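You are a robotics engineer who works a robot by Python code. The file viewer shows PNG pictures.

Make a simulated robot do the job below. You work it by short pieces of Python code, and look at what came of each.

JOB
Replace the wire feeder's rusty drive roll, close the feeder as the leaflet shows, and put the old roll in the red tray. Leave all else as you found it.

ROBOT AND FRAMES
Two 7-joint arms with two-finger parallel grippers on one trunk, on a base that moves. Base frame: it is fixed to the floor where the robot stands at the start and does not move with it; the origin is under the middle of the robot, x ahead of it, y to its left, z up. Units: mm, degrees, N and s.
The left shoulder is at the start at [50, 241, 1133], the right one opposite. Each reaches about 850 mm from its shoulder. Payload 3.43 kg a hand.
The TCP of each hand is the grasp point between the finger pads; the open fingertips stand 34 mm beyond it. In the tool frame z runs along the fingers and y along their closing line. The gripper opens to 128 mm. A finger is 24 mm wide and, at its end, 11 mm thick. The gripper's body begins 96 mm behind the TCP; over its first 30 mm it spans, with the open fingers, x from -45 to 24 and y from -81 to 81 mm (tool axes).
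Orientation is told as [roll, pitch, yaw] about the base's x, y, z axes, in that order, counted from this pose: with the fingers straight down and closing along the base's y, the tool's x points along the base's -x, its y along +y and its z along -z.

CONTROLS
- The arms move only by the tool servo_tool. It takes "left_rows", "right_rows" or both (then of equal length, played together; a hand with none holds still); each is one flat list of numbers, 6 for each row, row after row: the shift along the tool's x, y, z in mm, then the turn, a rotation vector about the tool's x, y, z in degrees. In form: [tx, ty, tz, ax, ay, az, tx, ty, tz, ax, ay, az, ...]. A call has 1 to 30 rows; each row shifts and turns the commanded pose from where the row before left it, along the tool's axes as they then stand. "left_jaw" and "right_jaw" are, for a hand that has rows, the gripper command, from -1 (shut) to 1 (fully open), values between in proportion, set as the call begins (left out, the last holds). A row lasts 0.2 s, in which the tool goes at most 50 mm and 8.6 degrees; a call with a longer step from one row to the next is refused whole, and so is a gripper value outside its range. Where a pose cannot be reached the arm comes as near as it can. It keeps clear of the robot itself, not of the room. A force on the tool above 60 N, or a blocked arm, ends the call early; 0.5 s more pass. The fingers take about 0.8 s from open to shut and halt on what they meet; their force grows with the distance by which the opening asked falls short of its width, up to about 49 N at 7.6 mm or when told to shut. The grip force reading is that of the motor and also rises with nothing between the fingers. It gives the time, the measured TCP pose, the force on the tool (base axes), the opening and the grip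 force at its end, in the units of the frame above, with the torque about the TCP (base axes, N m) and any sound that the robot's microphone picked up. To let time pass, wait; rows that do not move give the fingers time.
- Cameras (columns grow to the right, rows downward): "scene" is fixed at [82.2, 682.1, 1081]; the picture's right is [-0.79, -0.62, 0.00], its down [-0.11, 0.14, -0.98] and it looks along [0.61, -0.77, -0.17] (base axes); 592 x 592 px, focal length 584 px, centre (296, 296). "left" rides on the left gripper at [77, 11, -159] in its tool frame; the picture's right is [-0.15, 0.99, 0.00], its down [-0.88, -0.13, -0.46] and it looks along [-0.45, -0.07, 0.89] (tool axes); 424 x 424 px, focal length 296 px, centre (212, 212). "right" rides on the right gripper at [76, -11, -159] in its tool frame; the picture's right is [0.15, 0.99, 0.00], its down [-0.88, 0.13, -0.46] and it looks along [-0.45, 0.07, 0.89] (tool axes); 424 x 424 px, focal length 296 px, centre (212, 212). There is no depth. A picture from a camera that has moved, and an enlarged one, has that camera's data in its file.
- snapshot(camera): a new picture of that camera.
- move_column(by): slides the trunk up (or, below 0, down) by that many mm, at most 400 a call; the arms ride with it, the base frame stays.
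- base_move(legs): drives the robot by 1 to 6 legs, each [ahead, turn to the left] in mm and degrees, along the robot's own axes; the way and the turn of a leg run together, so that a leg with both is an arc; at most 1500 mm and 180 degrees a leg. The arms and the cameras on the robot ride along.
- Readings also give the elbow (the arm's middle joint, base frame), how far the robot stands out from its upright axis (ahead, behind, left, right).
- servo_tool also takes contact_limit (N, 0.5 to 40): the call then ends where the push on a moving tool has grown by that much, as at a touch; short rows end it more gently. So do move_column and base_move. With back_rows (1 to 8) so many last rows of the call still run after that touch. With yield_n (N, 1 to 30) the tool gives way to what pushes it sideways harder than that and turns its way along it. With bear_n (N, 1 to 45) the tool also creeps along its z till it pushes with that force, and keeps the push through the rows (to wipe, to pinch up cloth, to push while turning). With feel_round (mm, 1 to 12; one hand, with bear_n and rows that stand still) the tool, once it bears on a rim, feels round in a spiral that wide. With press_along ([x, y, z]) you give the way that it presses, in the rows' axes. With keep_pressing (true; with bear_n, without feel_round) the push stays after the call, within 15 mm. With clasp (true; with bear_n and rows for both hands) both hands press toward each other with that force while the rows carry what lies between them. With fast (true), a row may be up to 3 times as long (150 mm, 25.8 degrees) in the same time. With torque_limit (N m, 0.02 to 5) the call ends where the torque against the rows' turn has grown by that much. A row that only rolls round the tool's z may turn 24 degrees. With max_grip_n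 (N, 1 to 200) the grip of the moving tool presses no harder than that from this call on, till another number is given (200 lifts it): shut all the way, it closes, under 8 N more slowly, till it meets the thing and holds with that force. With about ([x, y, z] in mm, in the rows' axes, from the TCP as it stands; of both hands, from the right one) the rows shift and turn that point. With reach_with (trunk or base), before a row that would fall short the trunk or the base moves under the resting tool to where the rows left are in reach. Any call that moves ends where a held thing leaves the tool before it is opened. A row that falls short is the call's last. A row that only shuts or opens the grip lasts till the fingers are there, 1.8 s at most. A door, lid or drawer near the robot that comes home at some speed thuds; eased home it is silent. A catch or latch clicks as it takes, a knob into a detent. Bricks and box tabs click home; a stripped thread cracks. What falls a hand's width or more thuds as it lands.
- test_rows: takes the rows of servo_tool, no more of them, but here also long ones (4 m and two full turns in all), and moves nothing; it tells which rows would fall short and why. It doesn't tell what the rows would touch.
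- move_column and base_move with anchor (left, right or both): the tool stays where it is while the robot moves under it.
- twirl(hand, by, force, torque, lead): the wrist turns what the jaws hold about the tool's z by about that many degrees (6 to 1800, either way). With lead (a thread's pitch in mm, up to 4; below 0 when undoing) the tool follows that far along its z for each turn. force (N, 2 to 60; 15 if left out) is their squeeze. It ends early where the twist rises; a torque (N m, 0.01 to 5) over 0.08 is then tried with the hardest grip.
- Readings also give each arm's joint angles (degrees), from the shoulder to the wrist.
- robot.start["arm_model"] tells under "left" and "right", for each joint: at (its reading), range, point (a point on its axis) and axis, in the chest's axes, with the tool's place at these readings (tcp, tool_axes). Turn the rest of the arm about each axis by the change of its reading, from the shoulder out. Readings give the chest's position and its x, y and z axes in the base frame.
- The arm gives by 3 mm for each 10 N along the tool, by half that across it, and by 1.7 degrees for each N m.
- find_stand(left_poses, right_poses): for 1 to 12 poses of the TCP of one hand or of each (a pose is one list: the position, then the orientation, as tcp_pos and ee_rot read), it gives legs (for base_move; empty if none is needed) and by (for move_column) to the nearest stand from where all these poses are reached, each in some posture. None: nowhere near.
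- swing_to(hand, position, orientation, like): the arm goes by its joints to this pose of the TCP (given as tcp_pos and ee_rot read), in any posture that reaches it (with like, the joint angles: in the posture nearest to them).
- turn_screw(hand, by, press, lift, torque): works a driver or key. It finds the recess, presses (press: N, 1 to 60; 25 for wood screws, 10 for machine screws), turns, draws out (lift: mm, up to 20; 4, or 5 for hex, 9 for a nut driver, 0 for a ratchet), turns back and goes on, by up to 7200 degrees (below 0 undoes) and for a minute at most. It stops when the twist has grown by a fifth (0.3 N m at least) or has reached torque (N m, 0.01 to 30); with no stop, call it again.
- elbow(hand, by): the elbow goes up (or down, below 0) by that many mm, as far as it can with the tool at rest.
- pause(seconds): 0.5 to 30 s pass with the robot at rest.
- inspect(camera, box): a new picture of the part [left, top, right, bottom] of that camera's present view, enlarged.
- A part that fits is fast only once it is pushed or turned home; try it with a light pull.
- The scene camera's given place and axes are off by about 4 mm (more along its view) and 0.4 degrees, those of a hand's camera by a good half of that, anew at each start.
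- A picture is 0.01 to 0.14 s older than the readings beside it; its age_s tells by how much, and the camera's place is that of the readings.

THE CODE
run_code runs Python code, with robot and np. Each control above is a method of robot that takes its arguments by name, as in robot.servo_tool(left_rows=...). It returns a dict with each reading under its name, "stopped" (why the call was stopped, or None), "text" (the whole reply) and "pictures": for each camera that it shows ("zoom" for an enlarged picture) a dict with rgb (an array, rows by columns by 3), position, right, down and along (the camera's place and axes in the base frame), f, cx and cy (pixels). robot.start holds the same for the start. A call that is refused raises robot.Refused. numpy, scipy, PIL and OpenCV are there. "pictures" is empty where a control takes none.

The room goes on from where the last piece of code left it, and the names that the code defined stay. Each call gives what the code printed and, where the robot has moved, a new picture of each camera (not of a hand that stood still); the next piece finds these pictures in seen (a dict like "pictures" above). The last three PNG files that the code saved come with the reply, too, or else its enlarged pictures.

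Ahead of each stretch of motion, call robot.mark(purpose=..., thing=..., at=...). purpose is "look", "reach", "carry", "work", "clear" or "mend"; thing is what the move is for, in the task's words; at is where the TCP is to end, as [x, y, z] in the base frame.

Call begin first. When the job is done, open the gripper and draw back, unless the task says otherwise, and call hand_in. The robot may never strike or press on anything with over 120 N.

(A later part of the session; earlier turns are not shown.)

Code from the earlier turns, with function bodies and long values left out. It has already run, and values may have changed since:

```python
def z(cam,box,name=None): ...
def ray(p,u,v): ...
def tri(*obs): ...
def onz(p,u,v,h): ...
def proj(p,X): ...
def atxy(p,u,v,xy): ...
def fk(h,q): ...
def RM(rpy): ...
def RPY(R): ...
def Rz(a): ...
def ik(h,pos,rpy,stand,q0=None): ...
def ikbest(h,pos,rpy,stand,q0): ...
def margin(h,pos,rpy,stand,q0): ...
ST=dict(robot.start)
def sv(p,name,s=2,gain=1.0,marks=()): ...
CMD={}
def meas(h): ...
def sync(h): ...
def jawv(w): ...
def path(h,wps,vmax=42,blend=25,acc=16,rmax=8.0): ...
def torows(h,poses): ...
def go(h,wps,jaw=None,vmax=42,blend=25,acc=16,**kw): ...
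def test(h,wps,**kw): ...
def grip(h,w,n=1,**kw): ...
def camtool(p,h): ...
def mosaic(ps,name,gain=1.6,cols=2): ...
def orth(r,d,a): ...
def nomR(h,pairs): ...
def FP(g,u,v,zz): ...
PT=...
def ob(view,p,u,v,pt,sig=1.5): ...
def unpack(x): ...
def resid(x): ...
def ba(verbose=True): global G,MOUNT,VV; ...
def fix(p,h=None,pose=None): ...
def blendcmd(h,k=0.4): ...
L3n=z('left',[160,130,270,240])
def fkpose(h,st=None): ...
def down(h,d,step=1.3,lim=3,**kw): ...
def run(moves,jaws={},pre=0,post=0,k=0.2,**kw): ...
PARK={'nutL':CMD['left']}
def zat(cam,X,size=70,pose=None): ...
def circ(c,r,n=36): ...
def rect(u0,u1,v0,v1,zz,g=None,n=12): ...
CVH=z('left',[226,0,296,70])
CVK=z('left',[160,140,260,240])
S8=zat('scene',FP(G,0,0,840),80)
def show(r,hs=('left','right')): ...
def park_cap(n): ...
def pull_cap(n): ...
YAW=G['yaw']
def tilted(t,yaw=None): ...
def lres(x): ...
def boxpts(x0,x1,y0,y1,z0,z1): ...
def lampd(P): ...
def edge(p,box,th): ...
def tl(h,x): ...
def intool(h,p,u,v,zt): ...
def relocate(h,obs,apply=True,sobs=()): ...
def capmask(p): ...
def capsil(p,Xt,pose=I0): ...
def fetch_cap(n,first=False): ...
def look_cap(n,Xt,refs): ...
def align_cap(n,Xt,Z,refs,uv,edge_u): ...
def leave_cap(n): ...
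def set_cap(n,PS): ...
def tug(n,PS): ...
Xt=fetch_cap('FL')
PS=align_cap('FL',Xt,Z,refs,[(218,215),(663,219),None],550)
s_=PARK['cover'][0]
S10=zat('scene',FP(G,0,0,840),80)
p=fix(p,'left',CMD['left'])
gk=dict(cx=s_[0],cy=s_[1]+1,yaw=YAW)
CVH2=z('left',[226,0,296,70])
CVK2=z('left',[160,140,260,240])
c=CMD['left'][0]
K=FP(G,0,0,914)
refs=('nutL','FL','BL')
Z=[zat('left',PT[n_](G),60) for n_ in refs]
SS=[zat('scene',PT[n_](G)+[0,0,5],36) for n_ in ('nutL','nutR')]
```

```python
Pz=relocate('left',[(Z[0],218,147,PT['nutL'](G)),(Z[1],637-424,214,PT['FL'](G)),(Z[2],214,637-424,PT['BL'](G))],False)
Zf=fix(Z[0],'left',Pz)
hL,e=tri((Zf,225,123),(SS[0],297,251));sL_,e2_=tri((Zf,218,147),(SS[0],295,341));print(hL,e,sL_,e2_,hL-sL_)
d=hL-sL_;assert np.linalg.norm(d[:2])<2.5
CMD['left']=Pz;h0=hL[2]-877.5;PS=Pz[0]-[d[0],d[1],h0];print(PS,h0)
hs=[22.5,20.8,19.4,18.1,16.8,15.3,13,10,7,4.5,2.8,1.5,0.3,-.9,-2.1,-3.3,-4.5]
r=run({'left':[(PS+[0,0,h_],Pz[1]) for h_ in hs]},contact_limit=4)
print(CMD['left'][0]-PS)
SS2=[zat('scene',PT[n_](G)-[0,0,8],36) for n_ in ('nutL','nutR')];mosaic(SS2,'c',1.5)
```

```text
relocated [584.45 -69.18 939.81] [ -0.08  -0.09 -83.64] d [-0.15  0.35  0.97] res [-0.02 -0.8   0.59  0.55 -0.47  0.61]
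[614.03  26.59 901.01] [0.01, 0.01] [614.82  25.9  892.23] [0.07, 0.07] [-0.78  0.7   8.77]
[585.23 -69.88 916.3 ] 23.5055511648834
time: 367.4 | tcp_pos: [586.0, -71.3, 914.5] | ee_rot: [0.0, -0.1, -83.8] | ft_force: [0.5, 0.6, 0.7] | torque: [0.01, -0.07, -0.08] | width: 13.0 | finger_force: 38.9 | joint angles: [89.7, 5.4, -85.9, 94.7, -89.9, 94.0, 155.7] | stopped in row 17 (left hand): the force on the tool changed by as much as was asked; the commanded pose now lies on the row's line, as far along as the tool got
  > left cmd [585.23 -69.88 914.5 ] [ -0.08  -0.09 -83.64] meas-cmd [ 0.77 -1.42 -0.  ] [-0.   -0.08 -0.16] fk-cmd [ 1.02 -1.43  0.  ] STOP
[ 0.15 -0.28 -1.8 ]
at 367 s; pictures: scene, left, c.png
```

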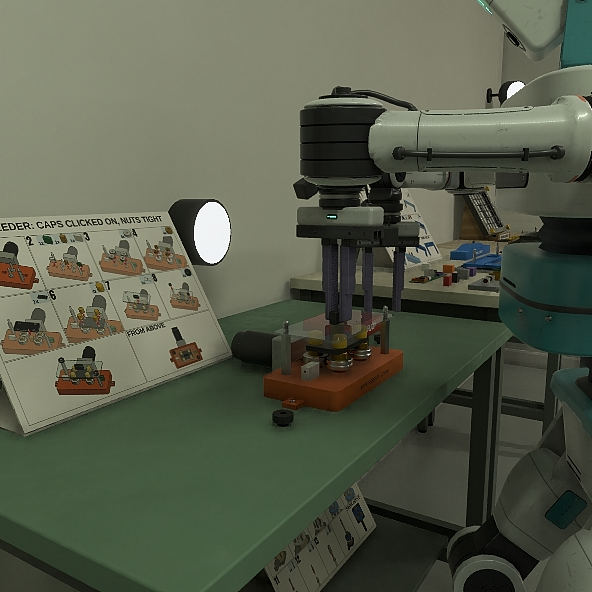

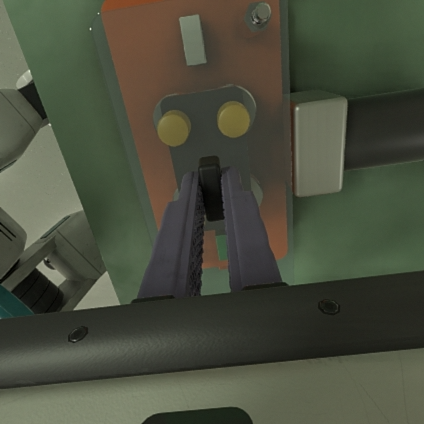

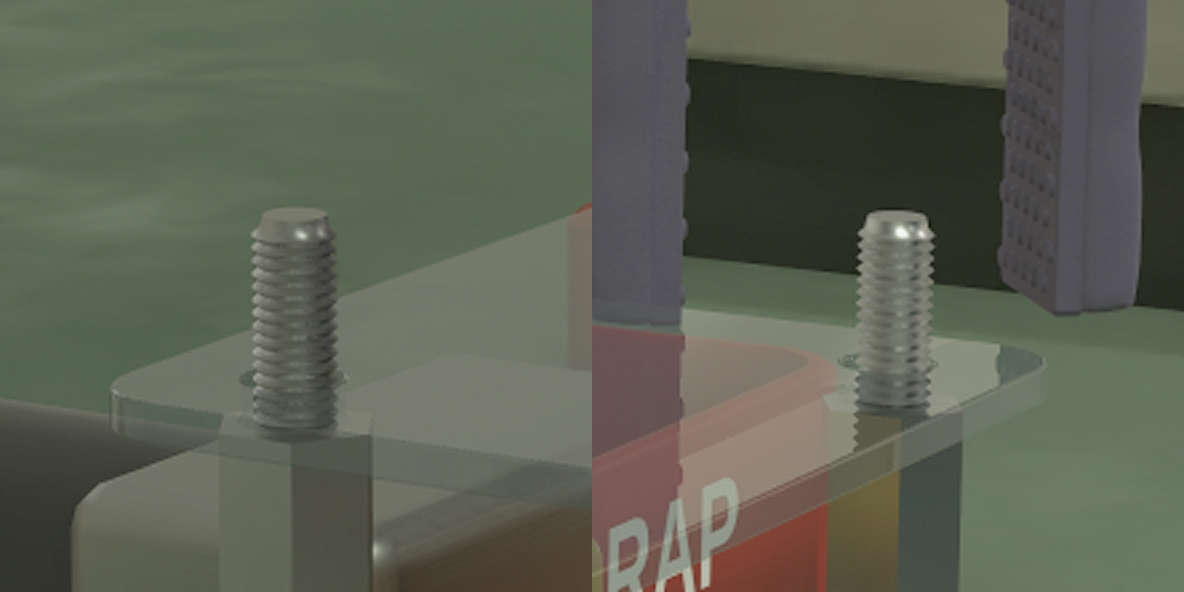

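```python
c=CMD['left'][0];s_=PARK['nutL'][0]
robot.mark(purpose='clear',thing='cover',at=[c[0],c[1],955])
r=grip('left',46)
robot.mark(purpose='reach',thing='left nut',at=[s_[0],s_[1],819.5])
r=go('left',[([c[0],c[1],958],),([550,70,950],),([s_[0],s_[1],890],-84),([s_[0],s_[1],819.5],)],blend=18,acc=11)
assert not r['stopped']
p=zat('left',[s_[0],s_[1],796],100);sv(p,'a',1,1.8,[circ([s_[0],s_[1],796],14)])
r=grip('left',0,max_grip_n=40);assert 25<r['left_width']<29
c=CMD['left'][0];N_=PT['nutL'](G)
robot.mark(purpose='carry',thing='left nut',at=[N_[0],N_[1],921])
r=go('left',[(c+[0,0,95],),([590,58,962],),([N_[0],N_[1],960],-75),([N_[0],N_[1],936],)],blend=25,acc=10)
NZ=z('left',[182,160,242,220]);refs=('sL','FL');Z=[zat('left',PT[n_](G),50) for n_ in refs];mosaic(Z+[NZ,NZ],'b',1.9);print([proj(p_,PT[n_](G)) for p_,n_ in zip(Z,refs)])
Sx=zat('scene',N_+[0,0,8],40);sv(Sx,'c',1.5,1.6,[circ(N_+[0,0,6],8)])
```

```text
time: 368.2 | tcp_pos: [586.0, -71.3, 914.5] | ee_rot: [0.0, -0.1, -83.8] | ft_force: [0.4, 0.1, 0.0] | mean force: [-0.05, 0.1, 0.14] | torque: [-0.02, 0.03, 0.01] | width: 46.5 | finger_force: 0.0 | joint angles: [89.7, 5.4, -86.0, 94.7, -89.9, 94.0, 155.7]
  > left cmd [585.38 -70.16 914.5 ] [ -0.06  -0.09 -83.67] meas-cmd [ 0.62 -1.14 -0.  ] [-0.   -0.06 -0.13] fk-cmd [ 0.65 -0.94 -0.56] 
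time: 371.0 | tcp_pos: [540.1, 125.2, 818.8] | ee_rot: [-0.2, 0.1, -84.2] | ft_force: [0.5, 0.5, 0.5] | torque: [0.01, 0.02, 0.01] | width: 46.5 | finger_force: 0.0 | joint angles: [78.4, 36.6, -89.0, 103.1, -100.4, 86.5, 132.7]
  > left cmd [539.4 124.4 819.5] [  0.   0. -84.] meas-cmd [ 0.7  0.8 -0.7] [ 0.08  0.21 -0.2 ] fk-cmd [ 0.94 -0.59 -0.94] 
time: 372.1 | tcp_pos: [540.0, 125.2, 818.6] | ee_rot: [-0.2, 0.1, -84.2] | ft_force: [0.6, -0.3, -0.1] | mean force: [0.0, -0.13, 0.06] | torque: [0.0, -0.02, -0.03] | width: 26.4 | finger_force: 36.9 | joint angles: [78.4, 36.7, -89.0, 103.2, -100.4, 86.5, 132.7]
  > left cmd [539.54 124.56 819.36] [ -0.04   0.02 -84.04] meas-cmd [ 0.46  0.64 -0.76] [ 0.06  0.17 -0.16] fk-cmd [ 0.32 -0.49 -0.74] 
time: 374.4 | tcp_pos: [616.2, 24.6, 936.2] | ee_rot: [-0.3, 0.3, -75.1] | ft_force: [0.6, 0.5, 0.6] | torque: [0.0, -0.02, -0.01] | width: 26.4 | finger_force: 37.2 | joint angles: [90.7, 14.2, -83.7, 87.7, -89.6, 96.9, 148.6]
  > left cmd [614.77  25.96 936.  ] [  0.   0. -75.] meas-cmd [ 1.43 -1.36  0.2 ] [ 0.21  0.37 -0.1 ] fk-cmd [ 1.17 -0.93 -0.48] 
[array([209.42, 208.5 ]), array([209.93, 214.18])]
at 374 s; pictures: scene, left, a.png, b.png, c.png
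```

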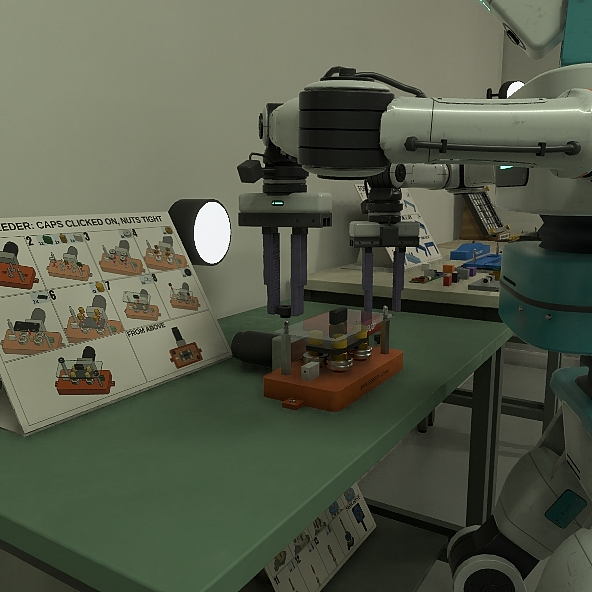

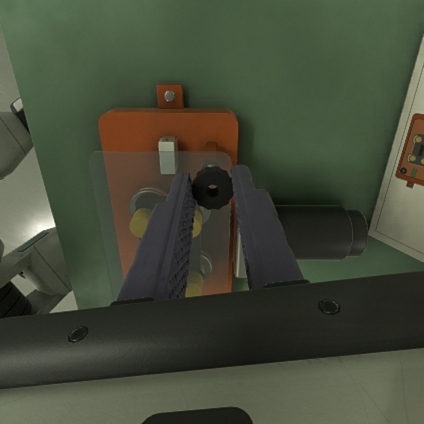

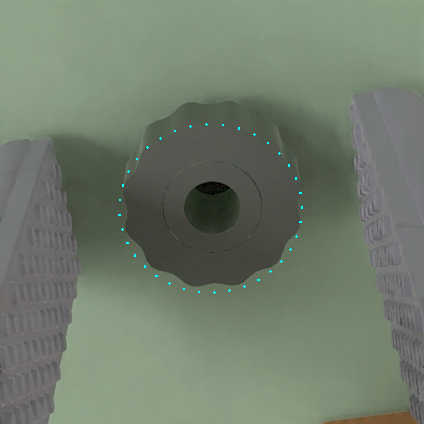

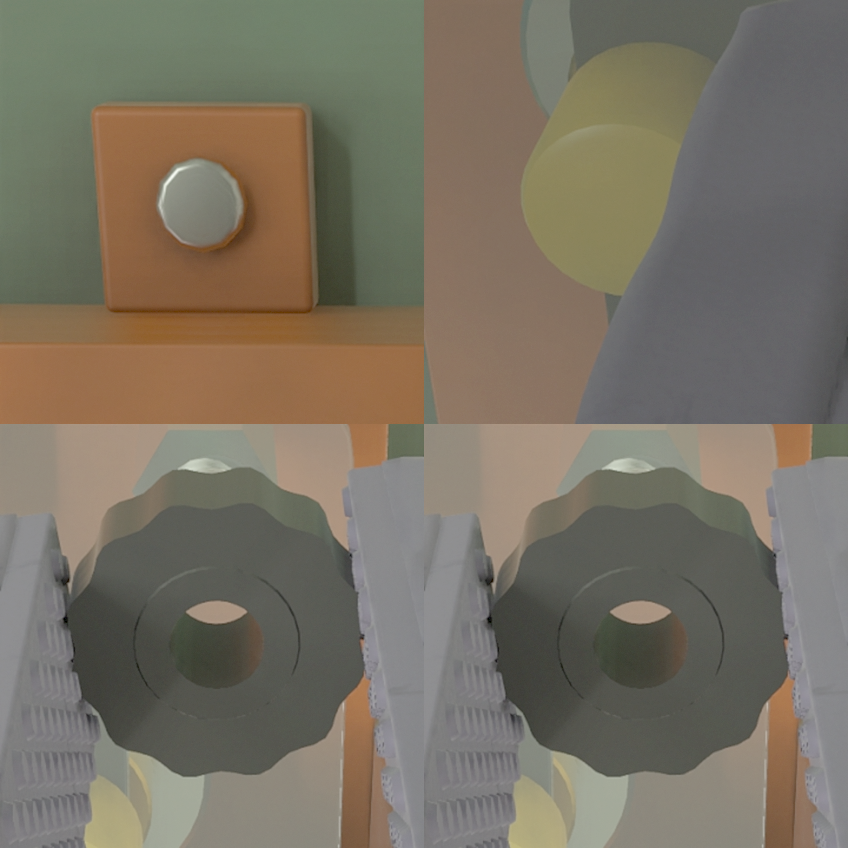

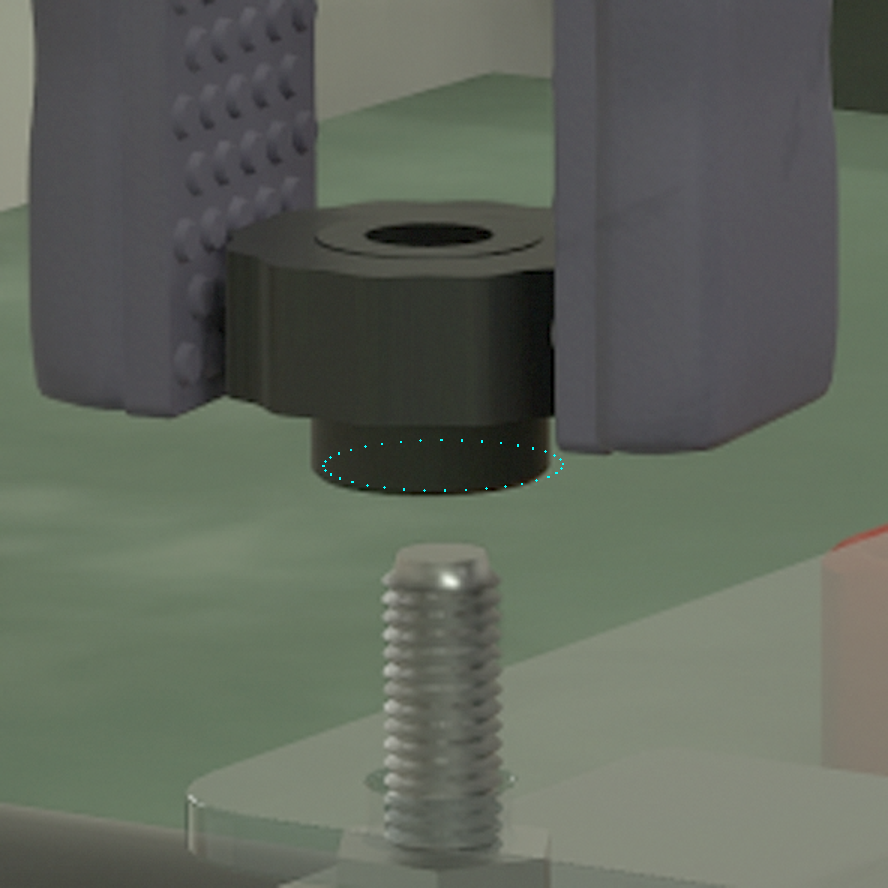

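```python
Pz=relocate('left',[(Z[0],200,204,PT['sL'](G)),(Z[1],616-424,210,PT['FL'](G))],False)
Xn,e=tri((fix(NZ,'left',Pz),216.5,643-424),(Sx,429/1.5,234/1.5));Nt=Pz[1].T@(Xn-Pz[0]);print(Xn-N_,e,Nt)
Nt=intool('left',NZ,216.5,643-424,Nt[2]);print(Nt)
Pz=relocate('left',[(Z[0],200,204,PT['sL'](G)),(Z[1],616-424,210,PT['FL'](G))],True,[(Sx,429/1.5,234/1.5,Nt)])
Cc=RM([-0.2,0.1,RPY(Pz[1])[2]]);PS=N_*[1,1,0]+[0,0,892.8]-Cc@Nt;print(PS,Pz[0]-PS)
hs=[19.5,17.6,16.3,15.1,13.9,12.6,11,9,7.3,6,4.8,3.6,2.4,1.2]
r=run({'left':[(PS+[0,0,h_],Cc) for h_ in hs]},contact_limit=3)
print(CMD['left'][0]-PS)
Sx=zat('scene',N_+[0,0,0],40);sv(Sx,'c',1.5,1.6,[circ(N_+[0,0,-15.3],8)])
```

```text
relocated [616.91  24.97 935.58] [ -0.25   0.25 -75.04] d [ 1.85 -0.72 -0.46] res [-0.95 -0.06  1.1   0.03]
[ 1.57 -0.14 21.48] [0.26, 0.26] [ 0.87 -0.23 21.98]
[ 1.01 -0.   21.98]
relocated [616.81  24.85 935.54] [ -0.23   0.27 -75.04] d [ 1.75 -0.84 -0.5 ] res [-0.74 -0.34  1.41 -0.12 -1.08  0.32]
[615.12  24.96 914.78] [ 1.69 -0.11 20.76]
time: 376.4 | tcp_pos: [613.1, 26.1, 929.2] | ee_rot: [0.1, -0.2, -75.1] | ft_force: [1.1, 0.1, -0.3] | torque: [0.01, -0.05, -0.01] | width: 26.4 | finger_force: 38.1 | joint angles: [89.9, 15.1, -83.8, 89.0, -90.1, 95.9, 148.8] | stopped in row 7 (left hand): the force on the tool changed by as much as was asked; the commanded pose now lies on the row's line, as far along as the tool got
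  > left cmd [615.12  24.96 929.2 ] [ -0.2    0.1  -75.04] meas-cmd [-2.02  1.14 -0.  ] [-0.21 -0.37 -0.06] fk-cmd [-1.51 -0.07  0.09] STOP
[-0.4   0.23 14.42]
at 376 s; pictures: scene, left, c.png
```

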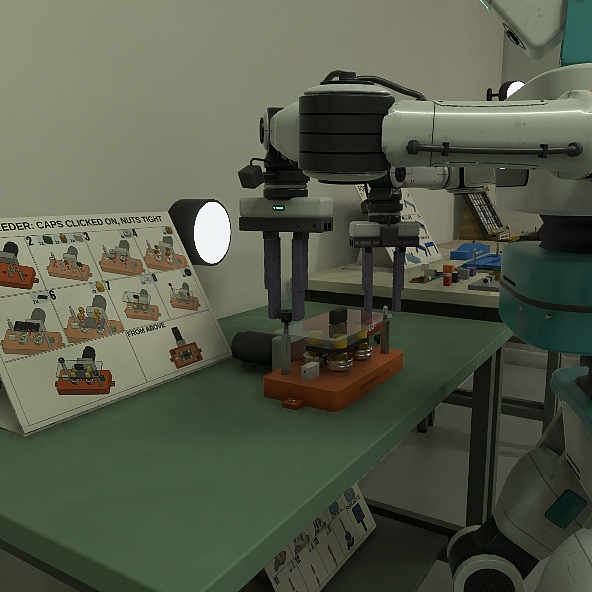

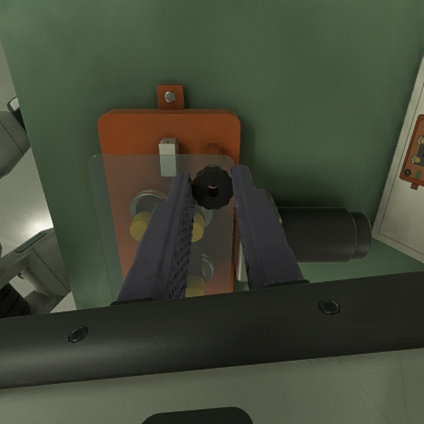

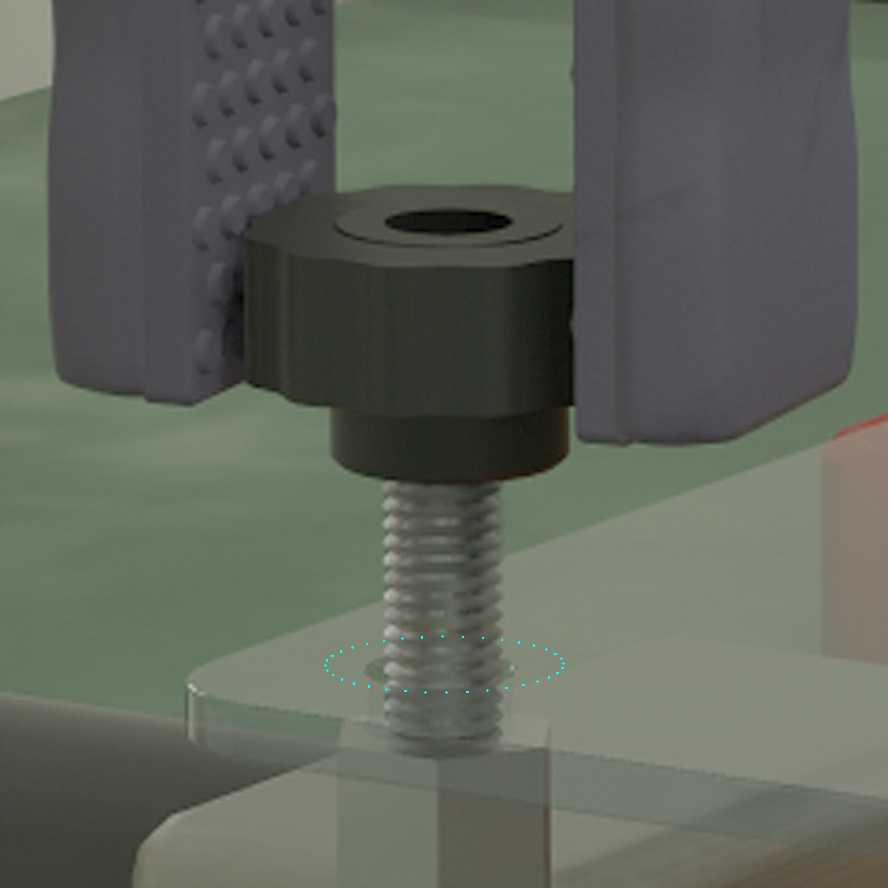

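```python
NZ=z('left',[182,160,242,220]);refs=('sL','FL');Z=[zat('left',PT[n_](G),50) for n_ in refs];mosaic(Z+[NZ,z('left',[180,130,240,190])],'b',1.9);print([proj(p_,PT[n_](G)) for p_,n_ in zip(Z,refs)])
```

```text
[array([214.89, 210.3 ]), array([209.07, 210.02])]
at 376 s; pictures: b.png
```

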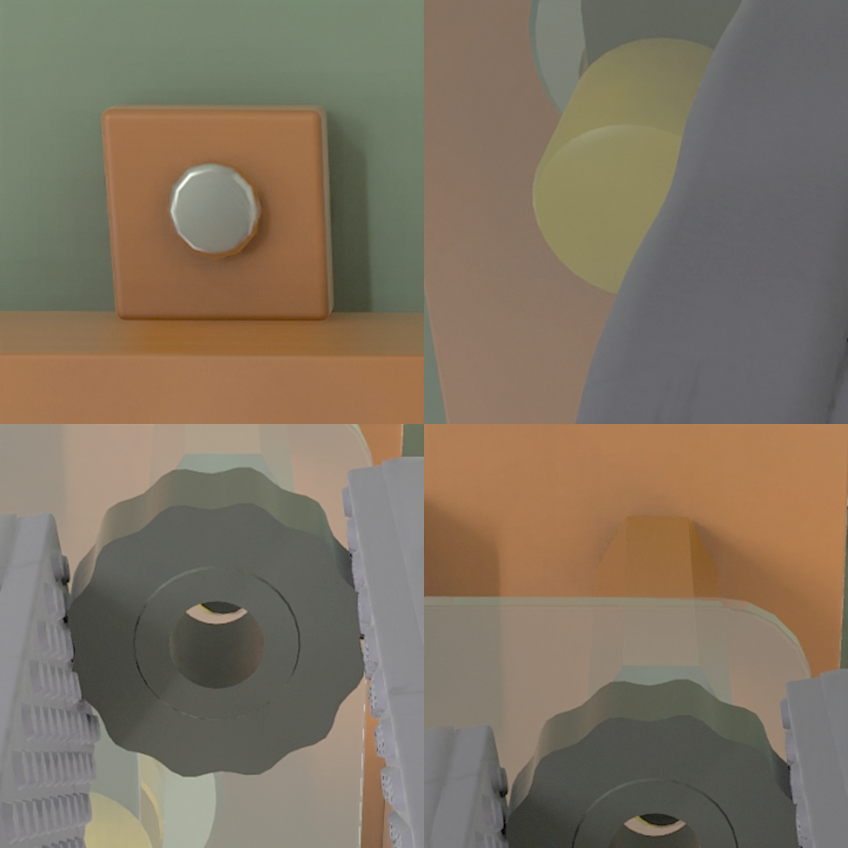

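```python
c,Cc=CMD['left'];PS=np.r_[(c+Cc@[0.3,0.5,0])[:2],PS[2]]
hs=[14.2,13,11.7,10.3,8.8,7.3,6,4.8,3.6,2.4,1.2,0]
r=run({'left':[(PS+[0,0,h_],Cc) for h_ in hs]},contact_limit=6)
print(CMD['left'][0]-PS)
Sx=zat('scene',N_+[0,0,0],40);sv(Sx,'c',1.5,1.6,[circ(N_+[0,0,-15.3],8)])
```

```text
time: 379.5 | tcp_pos: [615.0, 26.4, 919.8] | ee_rot: [0.0, -0.1, -75.3] | ft_force: [1.0, 0.0, -0.1] | torque: [-0.02, -0.03, -0.04] | width: 26.6 | finger_force: 37.3 | joint angles: [89.0, 15.1, -84.5, 89.0, -91.0, 95.0, 148.7] | stopped in row 12 (left hand): the force on the tool changed by as much as was asked; the commanded pose now lies on the row's line, as far along as the tool got
  > left cmd [615.12  25.61 919.8 ] [ -0.14   0.04 -75.05] meas-cmd [-0.12  0.79 -0.  ] [-0.1  -0.17 -0.25] fk-cmd [-0.98 -0.49 -0.74] STOP
[-0.02  0.16  5.02]
at 379 s; pictures: scene, left, c.png
```

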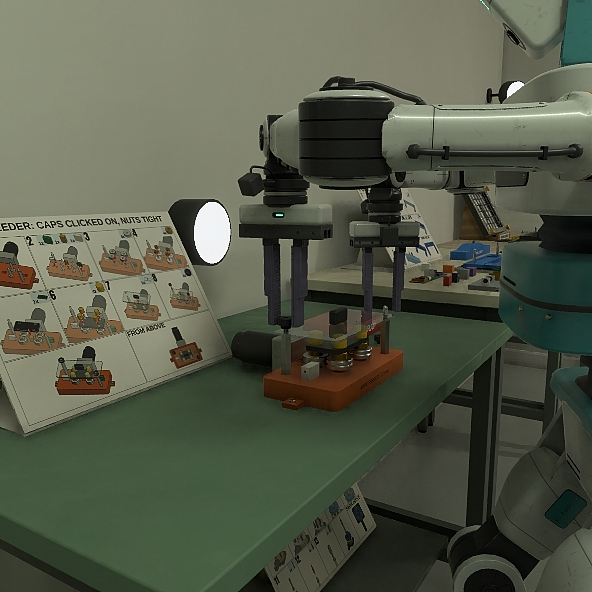

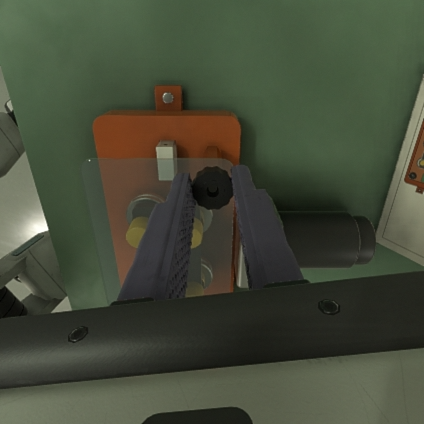

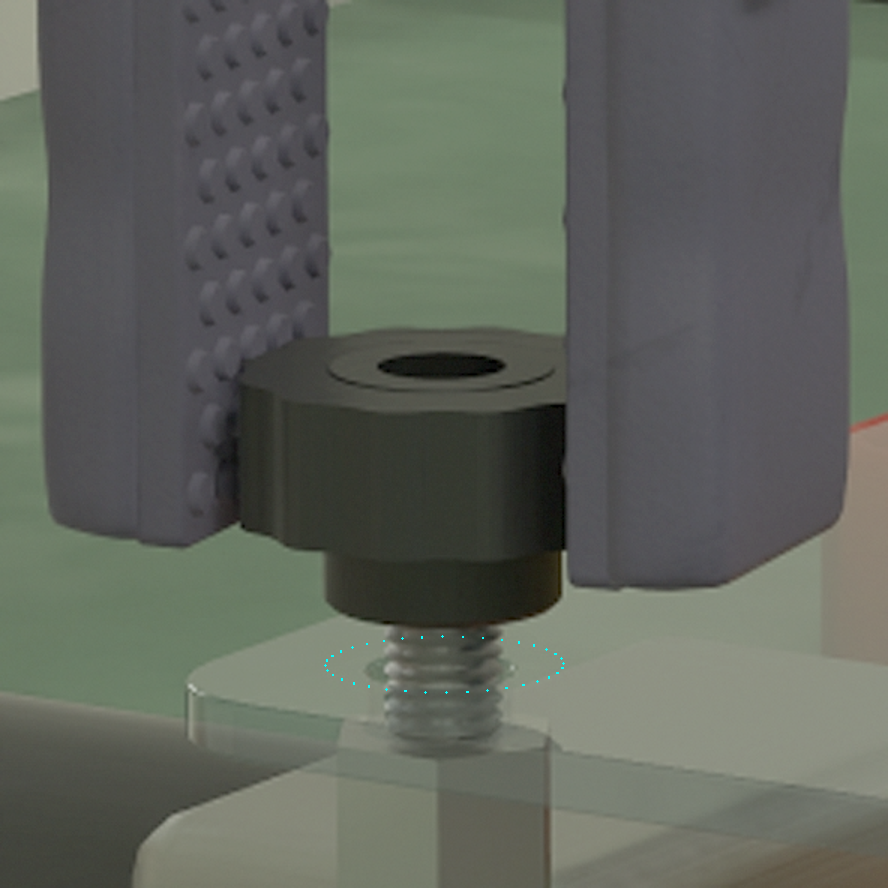

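```python
robot.mark(purpose='work',thing='left nut',at=[float(x) for x in PS])
r=show(robot.twirl(hand='left',by=1800,force=20,torque=0.5,lead=1.25),('left',));sync('left')
Sx=zat('scene',N_+[0,0,0],40);sv(Sx,'c',1.5,1.6,[circ(N_+[0,0,-15.3],8)])
p=z('left',[160,130,270,240]);mosaic([L3n,p],'a',1.7)
```

```text
time: 445.2 | tcp_pos: [612.9, 25.5, 912.3] | ee_rot: [-0.3, 0.3, 157.1] | ft_force: [0.1, -0.2, -0.3] | mean force: [0.41, -0.19, -0.04] | torque: [0.01, 0.03, 0.01] | width: 40.9 | finger_force: 0.0 | joint angles: [87.2, 15.1, -83.2, 89.4, -93.1, 95.8, 21.1] | fingers rolled: 1501.0 | strokes: 11 | stopped: the twist at the wrist rose to the torque asked for
at 445 s; pictures: scene, left, c.png, a.png
```

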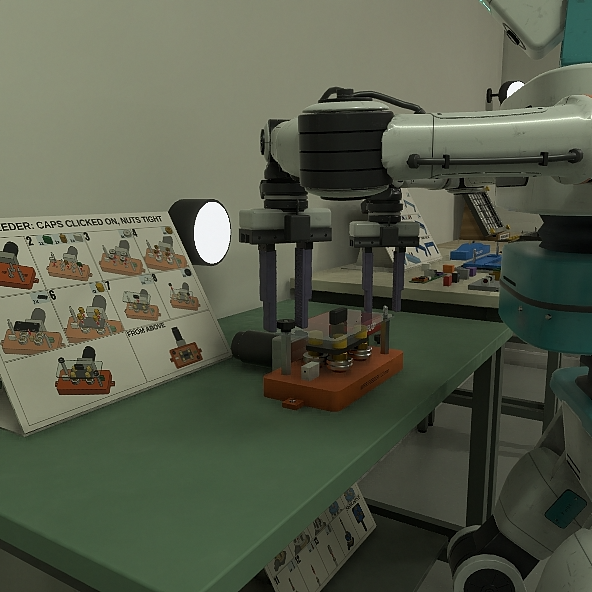

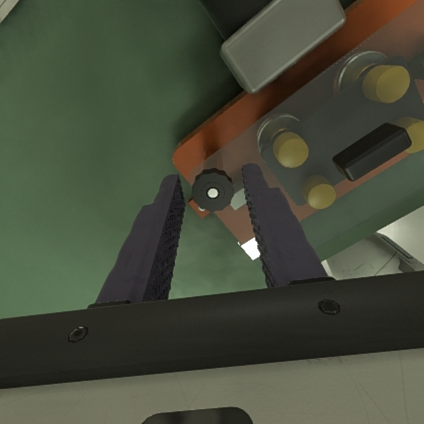

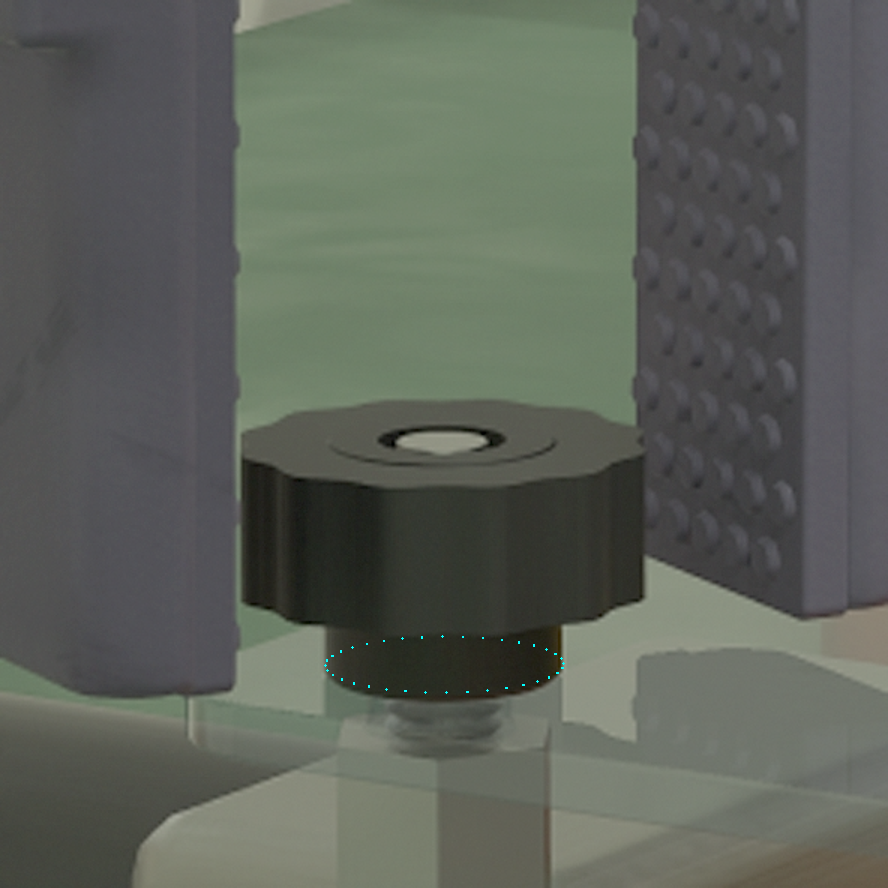

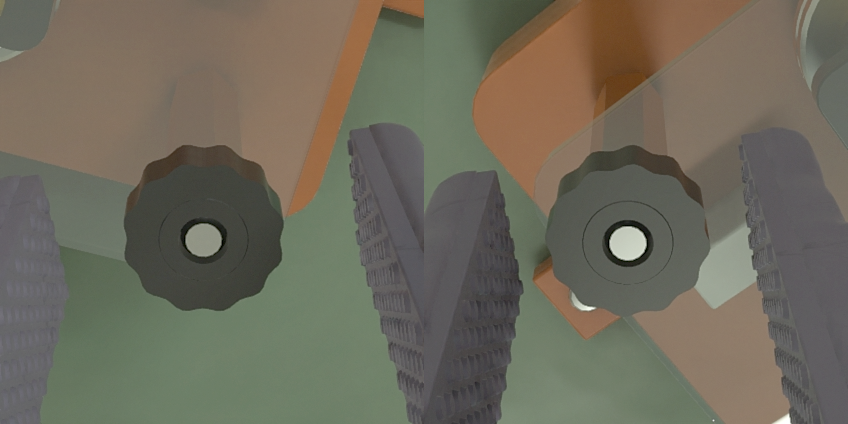

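```python
c=CMD['left'][0]
robot.mark(purpose='clear',thing='left nut',at=[590,150,985])
r=go('left',[(c+[0,0,60],),([590,150,985],)],jaw=70,blend=22,acc=12)
s_=PARK['nutR'][0]
robot.mark(purpose='reach',thing='right nut',at=[s_[0],s_[1],819])
r=go('right',[([s_[0],s_[1],819.2],135)],acc=10,vmax=25)
assert not r['stopped']
p=zat('right',[s_[0],s_[1],796],100);sv(p,'a',1,1.8,[circ([s_[0],s_[1],796],14)])
r=grip('right',0,max_grip_n=40);assert 25<r['right_width']<29
c=CMD['right'][0];N_=PT['nutR'](G)
robot.mark(purpose='carry',thing='right nut',at=[N_[0],N_[1],921])
r=go('right',[(c+[0,0,85],),([585,-212,960],),([N_[0],N_[1],960],135),([N_[0],N_[1],935],)],blend=25,acc=10)
NZ=z('right',[178,160,238,220]);refs=('sR','BR');Z=[zat('right',PT[n_](G),50) for n_ in refs];mosaic(Z+[NZ,NZ],'b',1.9);print([proj(p_,PT[n_](G)) for p_,n_ in zip(Z,refs)])
Sx=zat('scene',N_+[0,0,8],40);sv(Sx,'c',1.5,1.6,[circ(N_+[0,0,5],8)])
```

```text
time: 447.3 | tcp_pos: [592.1, 150.2, 986.5] | ee_rot: [-0.2, 0.4, 157.1] | ft_force: [-0.1, 0.1, 0.2] | torque: [-0.02, -0.01, -0.01] | width: 70.2 | finger_force: 0.1 | joint angles: [95.6, 30.2, -81.8, 87.7, -85.8, 100.9, 5.4]
  > left cmd [590. 150. 985.] [ -0.3   0.3 157.1] meas-cmd [2.1 0.2 1.5] [-0.13 -0.05 -0.  ] fk-cmd [1.32 0.03 0.33] 
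time: 448.7 | tcp_pos: [647.7, -319.4, 818.8] | ee_rot: [-0.1, -0.2, 135.1] | ft_force: [-0.6, 0.0, -0.5] | torque: [-0.01, -0.05, 0.0] | width: 46.0 | finger_force: 0.1 | joint angles: [72.0, 75.9, -88.1, 133.0, 76.1, -81.5, -47.2]
  > right cmd [ 649.84 -319.79  819.2 ] [  0.   0. 135.] meas-cmd [-2.14  0.39 -0.4 ] [0.21 0.07 0.1 ] fk-cmd [-2.38  0.06 -0.26] 
time: 449.9 | tcp_pos: [647.8, -319.4, 818.7] | ee_rot: [-0.1, -0.2, 135.1] | ft_force: [-0.7, 0.5, 0.2] | mean force: [0.02, -0.08, -0.19] | torque: [-0.01, 0.0, -0.02] | width: 26.2 | finger_force: 38.0 | joint angles: [72.0, 75.9, -88.1, 133.0, 76.1, -81.4, -47.3]
  > right cmd [ 649.42 -319.71  819.12] [ -0.02  -0.04 135.02] meas-cmd [-1.62  0.31 -0.42] [0.17 0.06 0.08] fk-cmd [-1.94  0.29 -0.18] 
time: 452.5 | tcp_pos: [554.5, -165.6, 935.0] | ee_rot: [-0.1, -0.2, 135.1] | ft_force: [1.3, -0.2, 0.2] | torque: [0.02, 0.03, 0.04] | width: 26.2 | finger_force: 37.9 | joint angles: [89.6, 37.5, -80.4, 130.8, 95.8, -97.0, -11.6]
  > right cmd [ 554.92 -165.33  935.  ] [  0.   0. 135.] meas-cmd [-0.42 -0.27  0.  ] [0.21 0.07 0.1 ] fk-cmd [ 0.84 -0.92  1.16] 
[array([212.18, 214.69]), array([212.87, 214.11])]
at 453 s; pictures: scene, right, left, a.png, b.png, c.png
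```

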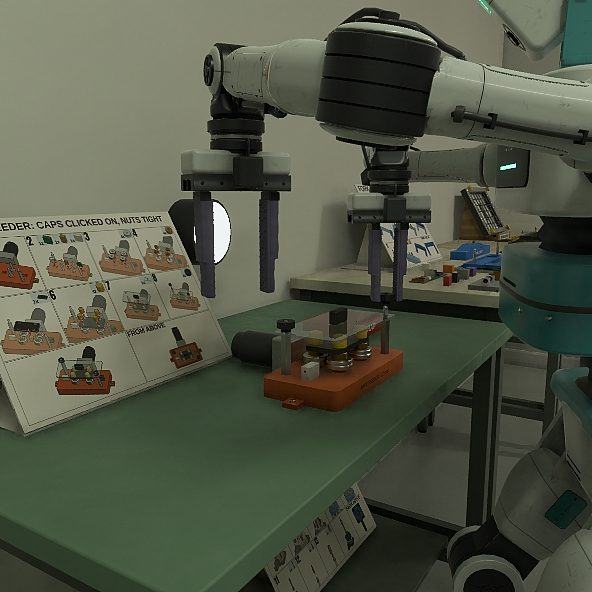

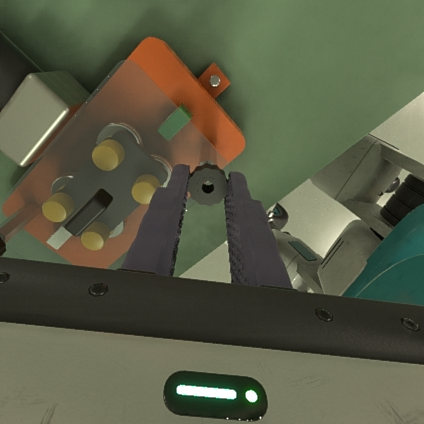

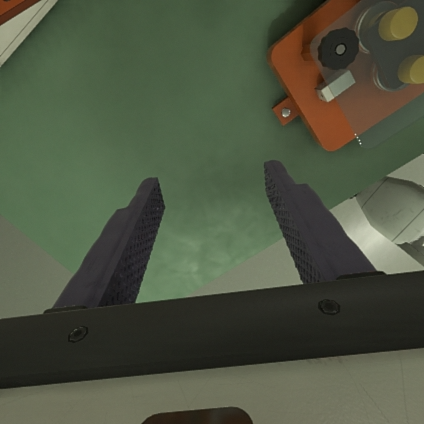

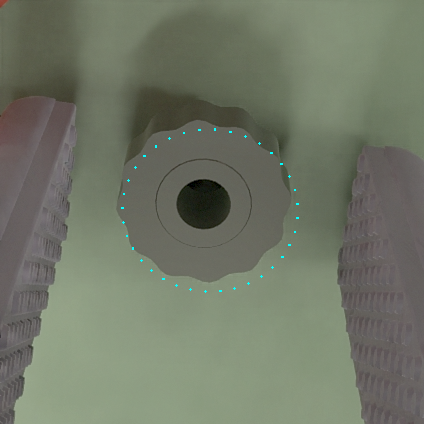

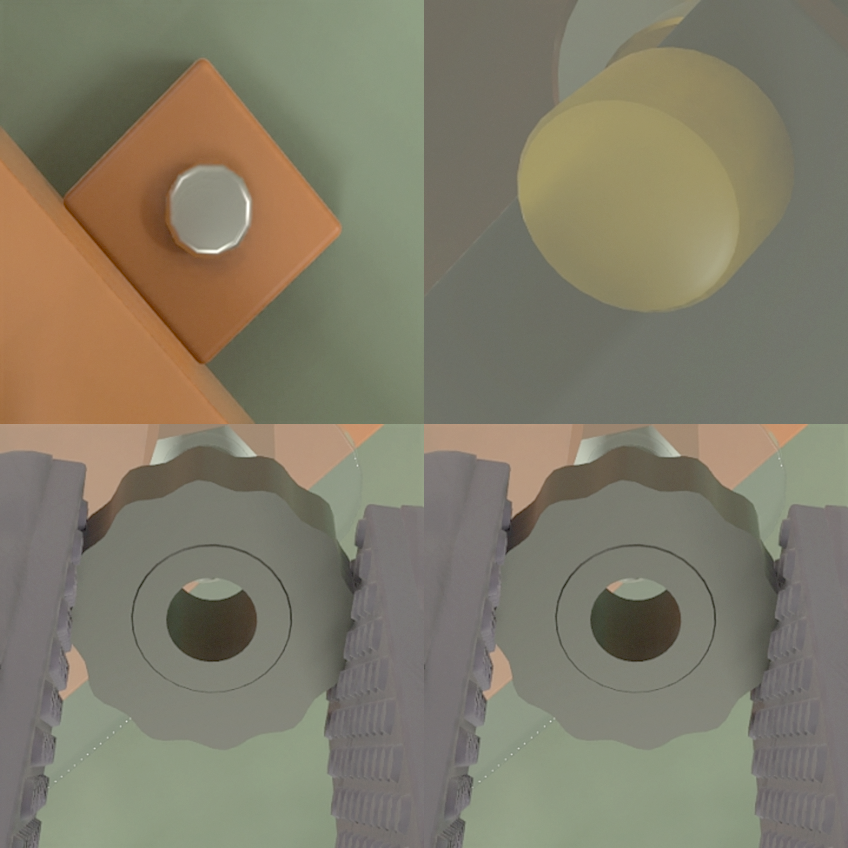

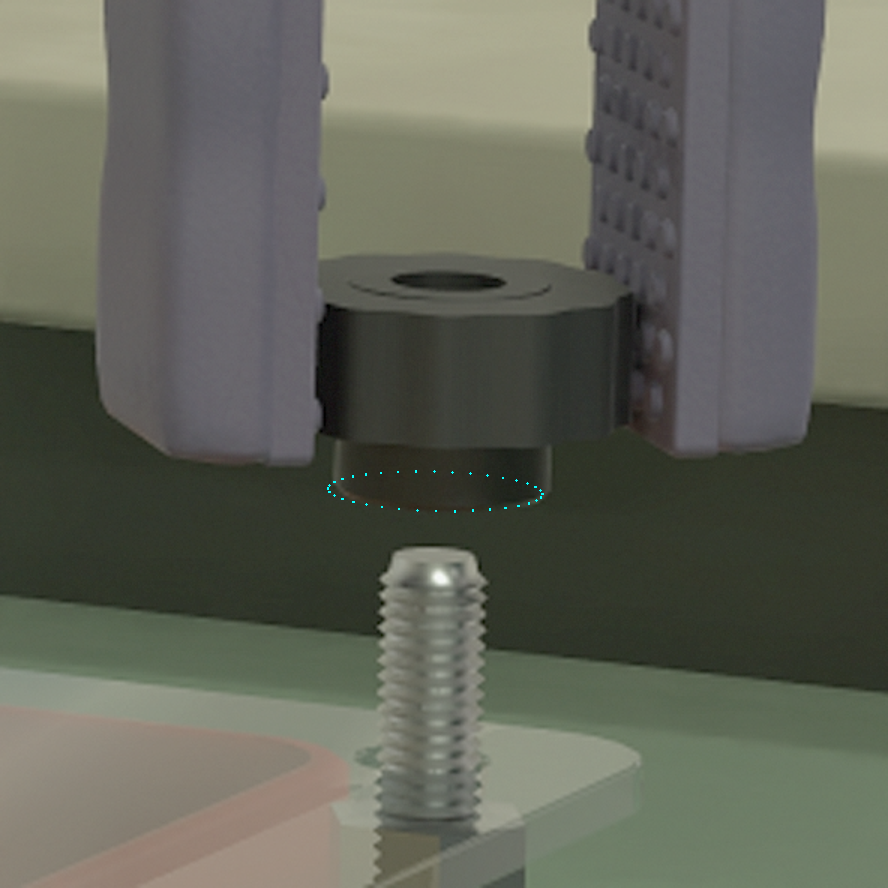

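```python
o_=[(Z[0],211,209,PT['sR'](G)),(Z[1],628-424,205,PT['BR'](G))]
Pz=relocate('right',o_,False)
Xn,e=tri((fix(NZ,'right',Pz),211.5,619-424),(Sx,448.5/1.5,280.5/1.5));Nt=Pz[1].T@(Xn-Pz[0]);print(Xn-N_,e,Nt)
Nt=intool('right',NZ,211.5,619-424,Nt[2]);print(Nt)
Pz=relocate('right',o_,True,[(Sx,448.5/1.5,280.5/1.5,Nt)])
Cc=Pz[1];PS=N_*[1,1,0]+[0,0,892.4]-Cc@Nt;print(PS,Pz[0]-PS)
hs=[18.8,17.4,16.2,15,13.8,12.5,11,9,7.3,6,4.8,3.6,2.4,1.2,0,-1.2]
r=run({'right':[(PS+[0,0,h_],Cc) for h_ in hs]},contact_limit=6)
print(CMD['right'][0]-PS)
Sx=zat('scene',N_+[0,0,0],40);sv(Sx,'c',1.5,1.6,[circ(N_+[0,0,-15.7],8)])
NZ2=z('right',[178,160,238,220]);sv(NZ2,'a',1,1.9)
```

```text
relocated [ 554.01 -165.58  934.7 ] [ -0.1   -0.14 135.13] d [-0.83 -0.2  -0.3 ] res [-0.72 -0.76  0.68  0.7 ]
[ 0.57 -1.69 20.83] [0.26, 0.26] [ 2.12  0.01 21.74]
[ 2.2  -0.24 21.74]
relocated [ 553.94 -165.65  934.75] [ -0.12  -0.14 135.12] d [-0.9  -0.27 -0.25] res [-0.96 -0.79  0.41  0.54 -1.11 -0.08]
[ 553.21 -164.02  914.14] [ 0.73 -1.63 20.61]
time: 455.7 | tcp_pos: [553.7, -164.3, 920.2] | ee_rot: [-0.1, -0.2, 135.1] | ft_force: [0.1, -0.4, -0.2] | torque: [0.01, 0.0, 0.01] | width: 26.2 | finger_force: 37.5 | joint angles: [87.7, 37.3, -82.0, 130.9, 92.9, -96.0, -11.7] | stopped in row 13 (right hand): the force on the tool changed by as much as was asked; the commanded pose now lies on the row's line, as far along as the tool got
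  > right cmd [ 553.21 -164.02  920.2 ] [ -0.12  -0.14 135.12] meas-cmd [ 0.49 -0.28 -0.  ] [ 0.03  0.06 -0.02] fk-cmd [ 2.25 -0.79  0.14] STOP
[ 0.1  -0.06  6.06]
at 456 s; pictures: scene, right, c.png, a.png
```

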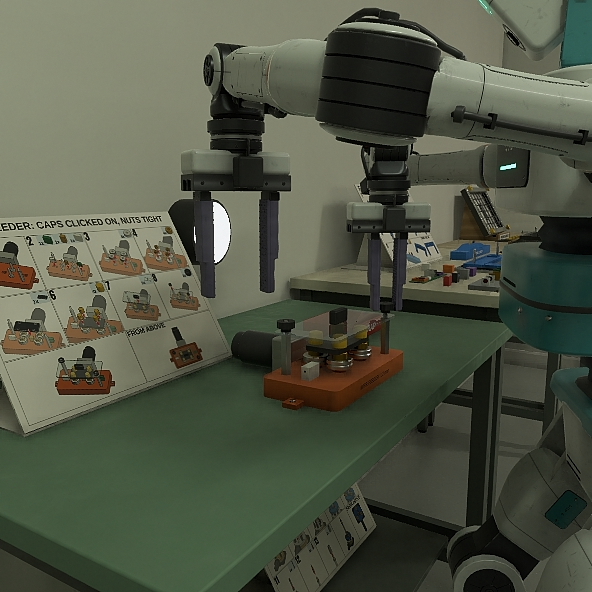

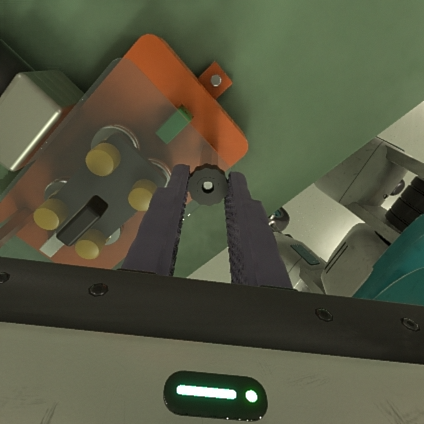

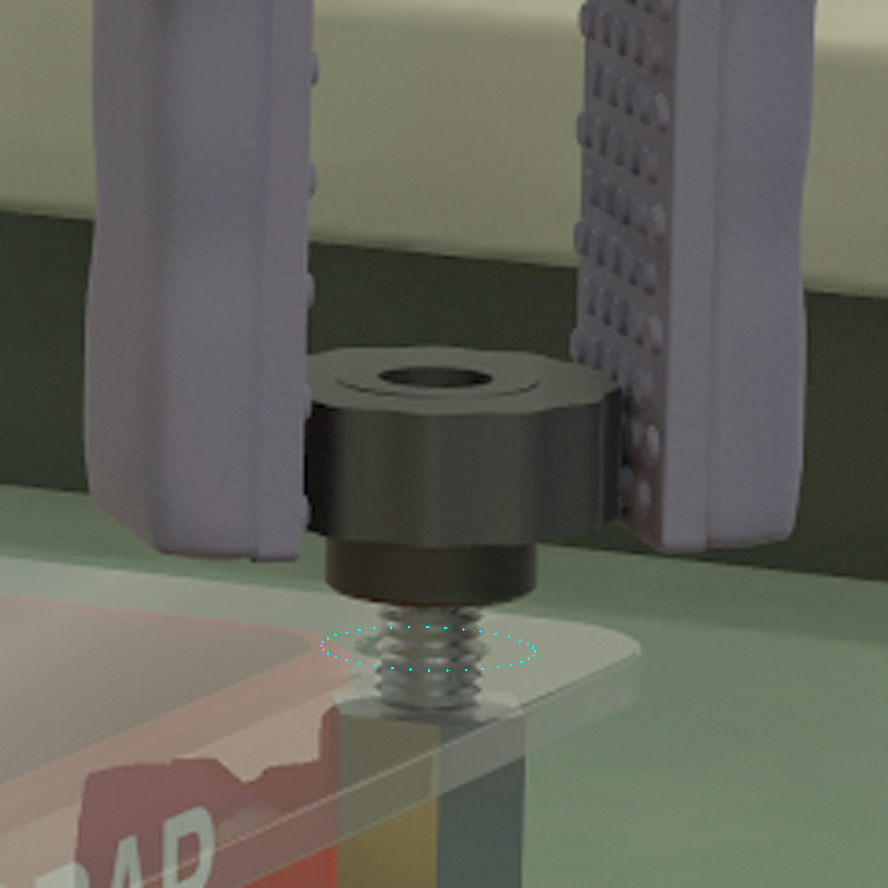

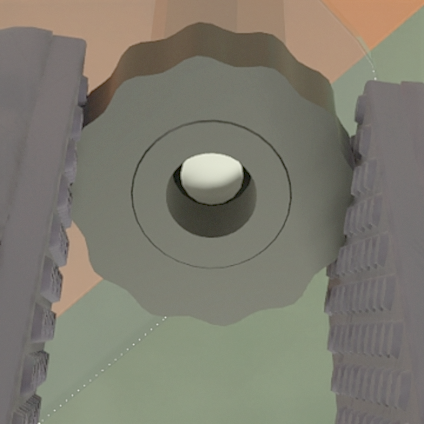

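```python
c,Cc=CMD['right']
robot.mark(purpose='work',thing='right nut',at=[N_[0],N_[1],914.5])
r=run({'right':[(c+Cc@[2.1,-0.2,-0.6],Cc)]},{'right':36},pre=3)
r=show(robot.twirl(hand='right',by=1800,force=20,torque=0.5,lead=1.25),('right',));sync('right')
Sx=zat('scene',N_+[0,0,0],40);sv(Sx,'c',1.5,1.6,[circ(N_+[0,0,-15.7],8)])
p=z('right',[153,135,263,245]);sv(p,'a',1.5,1.7)
```

```text
time: 457.1 | tcp_pos: [555.2, -166.4, 920.0] | ee_rot: [-0.1, -0.2, 135.0] | ft_force: [-0.1, -0.2, 0.2] | torque: [0.01, 0.0, 0.0] | width: 36.3 | finger_force: 0.0 | joint angles: [87.8, 37.8, -81.8, 131.0, 93.1, -96.1, -12.0]
  > right cmd [ 554.93 -165.42  920.79] [ -0.12  -0.15 135.12] meas-cmd [ 0.27 -0.98 -0.79] [ 0.02  0.04 -0.12] fk-cmd [ 2.21 -1.18  0.84] 
time: 533.5 | tcp_pos: [555.1, -166.4, 917.3] | ee_rot: [0.0, -0.1, -137.0] | ft_force: [0.3, 0.3, -0.5] | mean force: [-0.13, -0.29, -0.15] | torque: [-0.01, 0.0, 0.02] | width: 40.9 | finger_force: 0.0 | joint angles: [74.1, 34.7, -69.0, 130.9, 87.7, -107.4, -99.7] | fingers rolled: 1471.0 | strokes: 13 | stopped: the twist at the wrist rose to the torque asked for
at 534 s; pictures: scene, right, c.png, a.png
```

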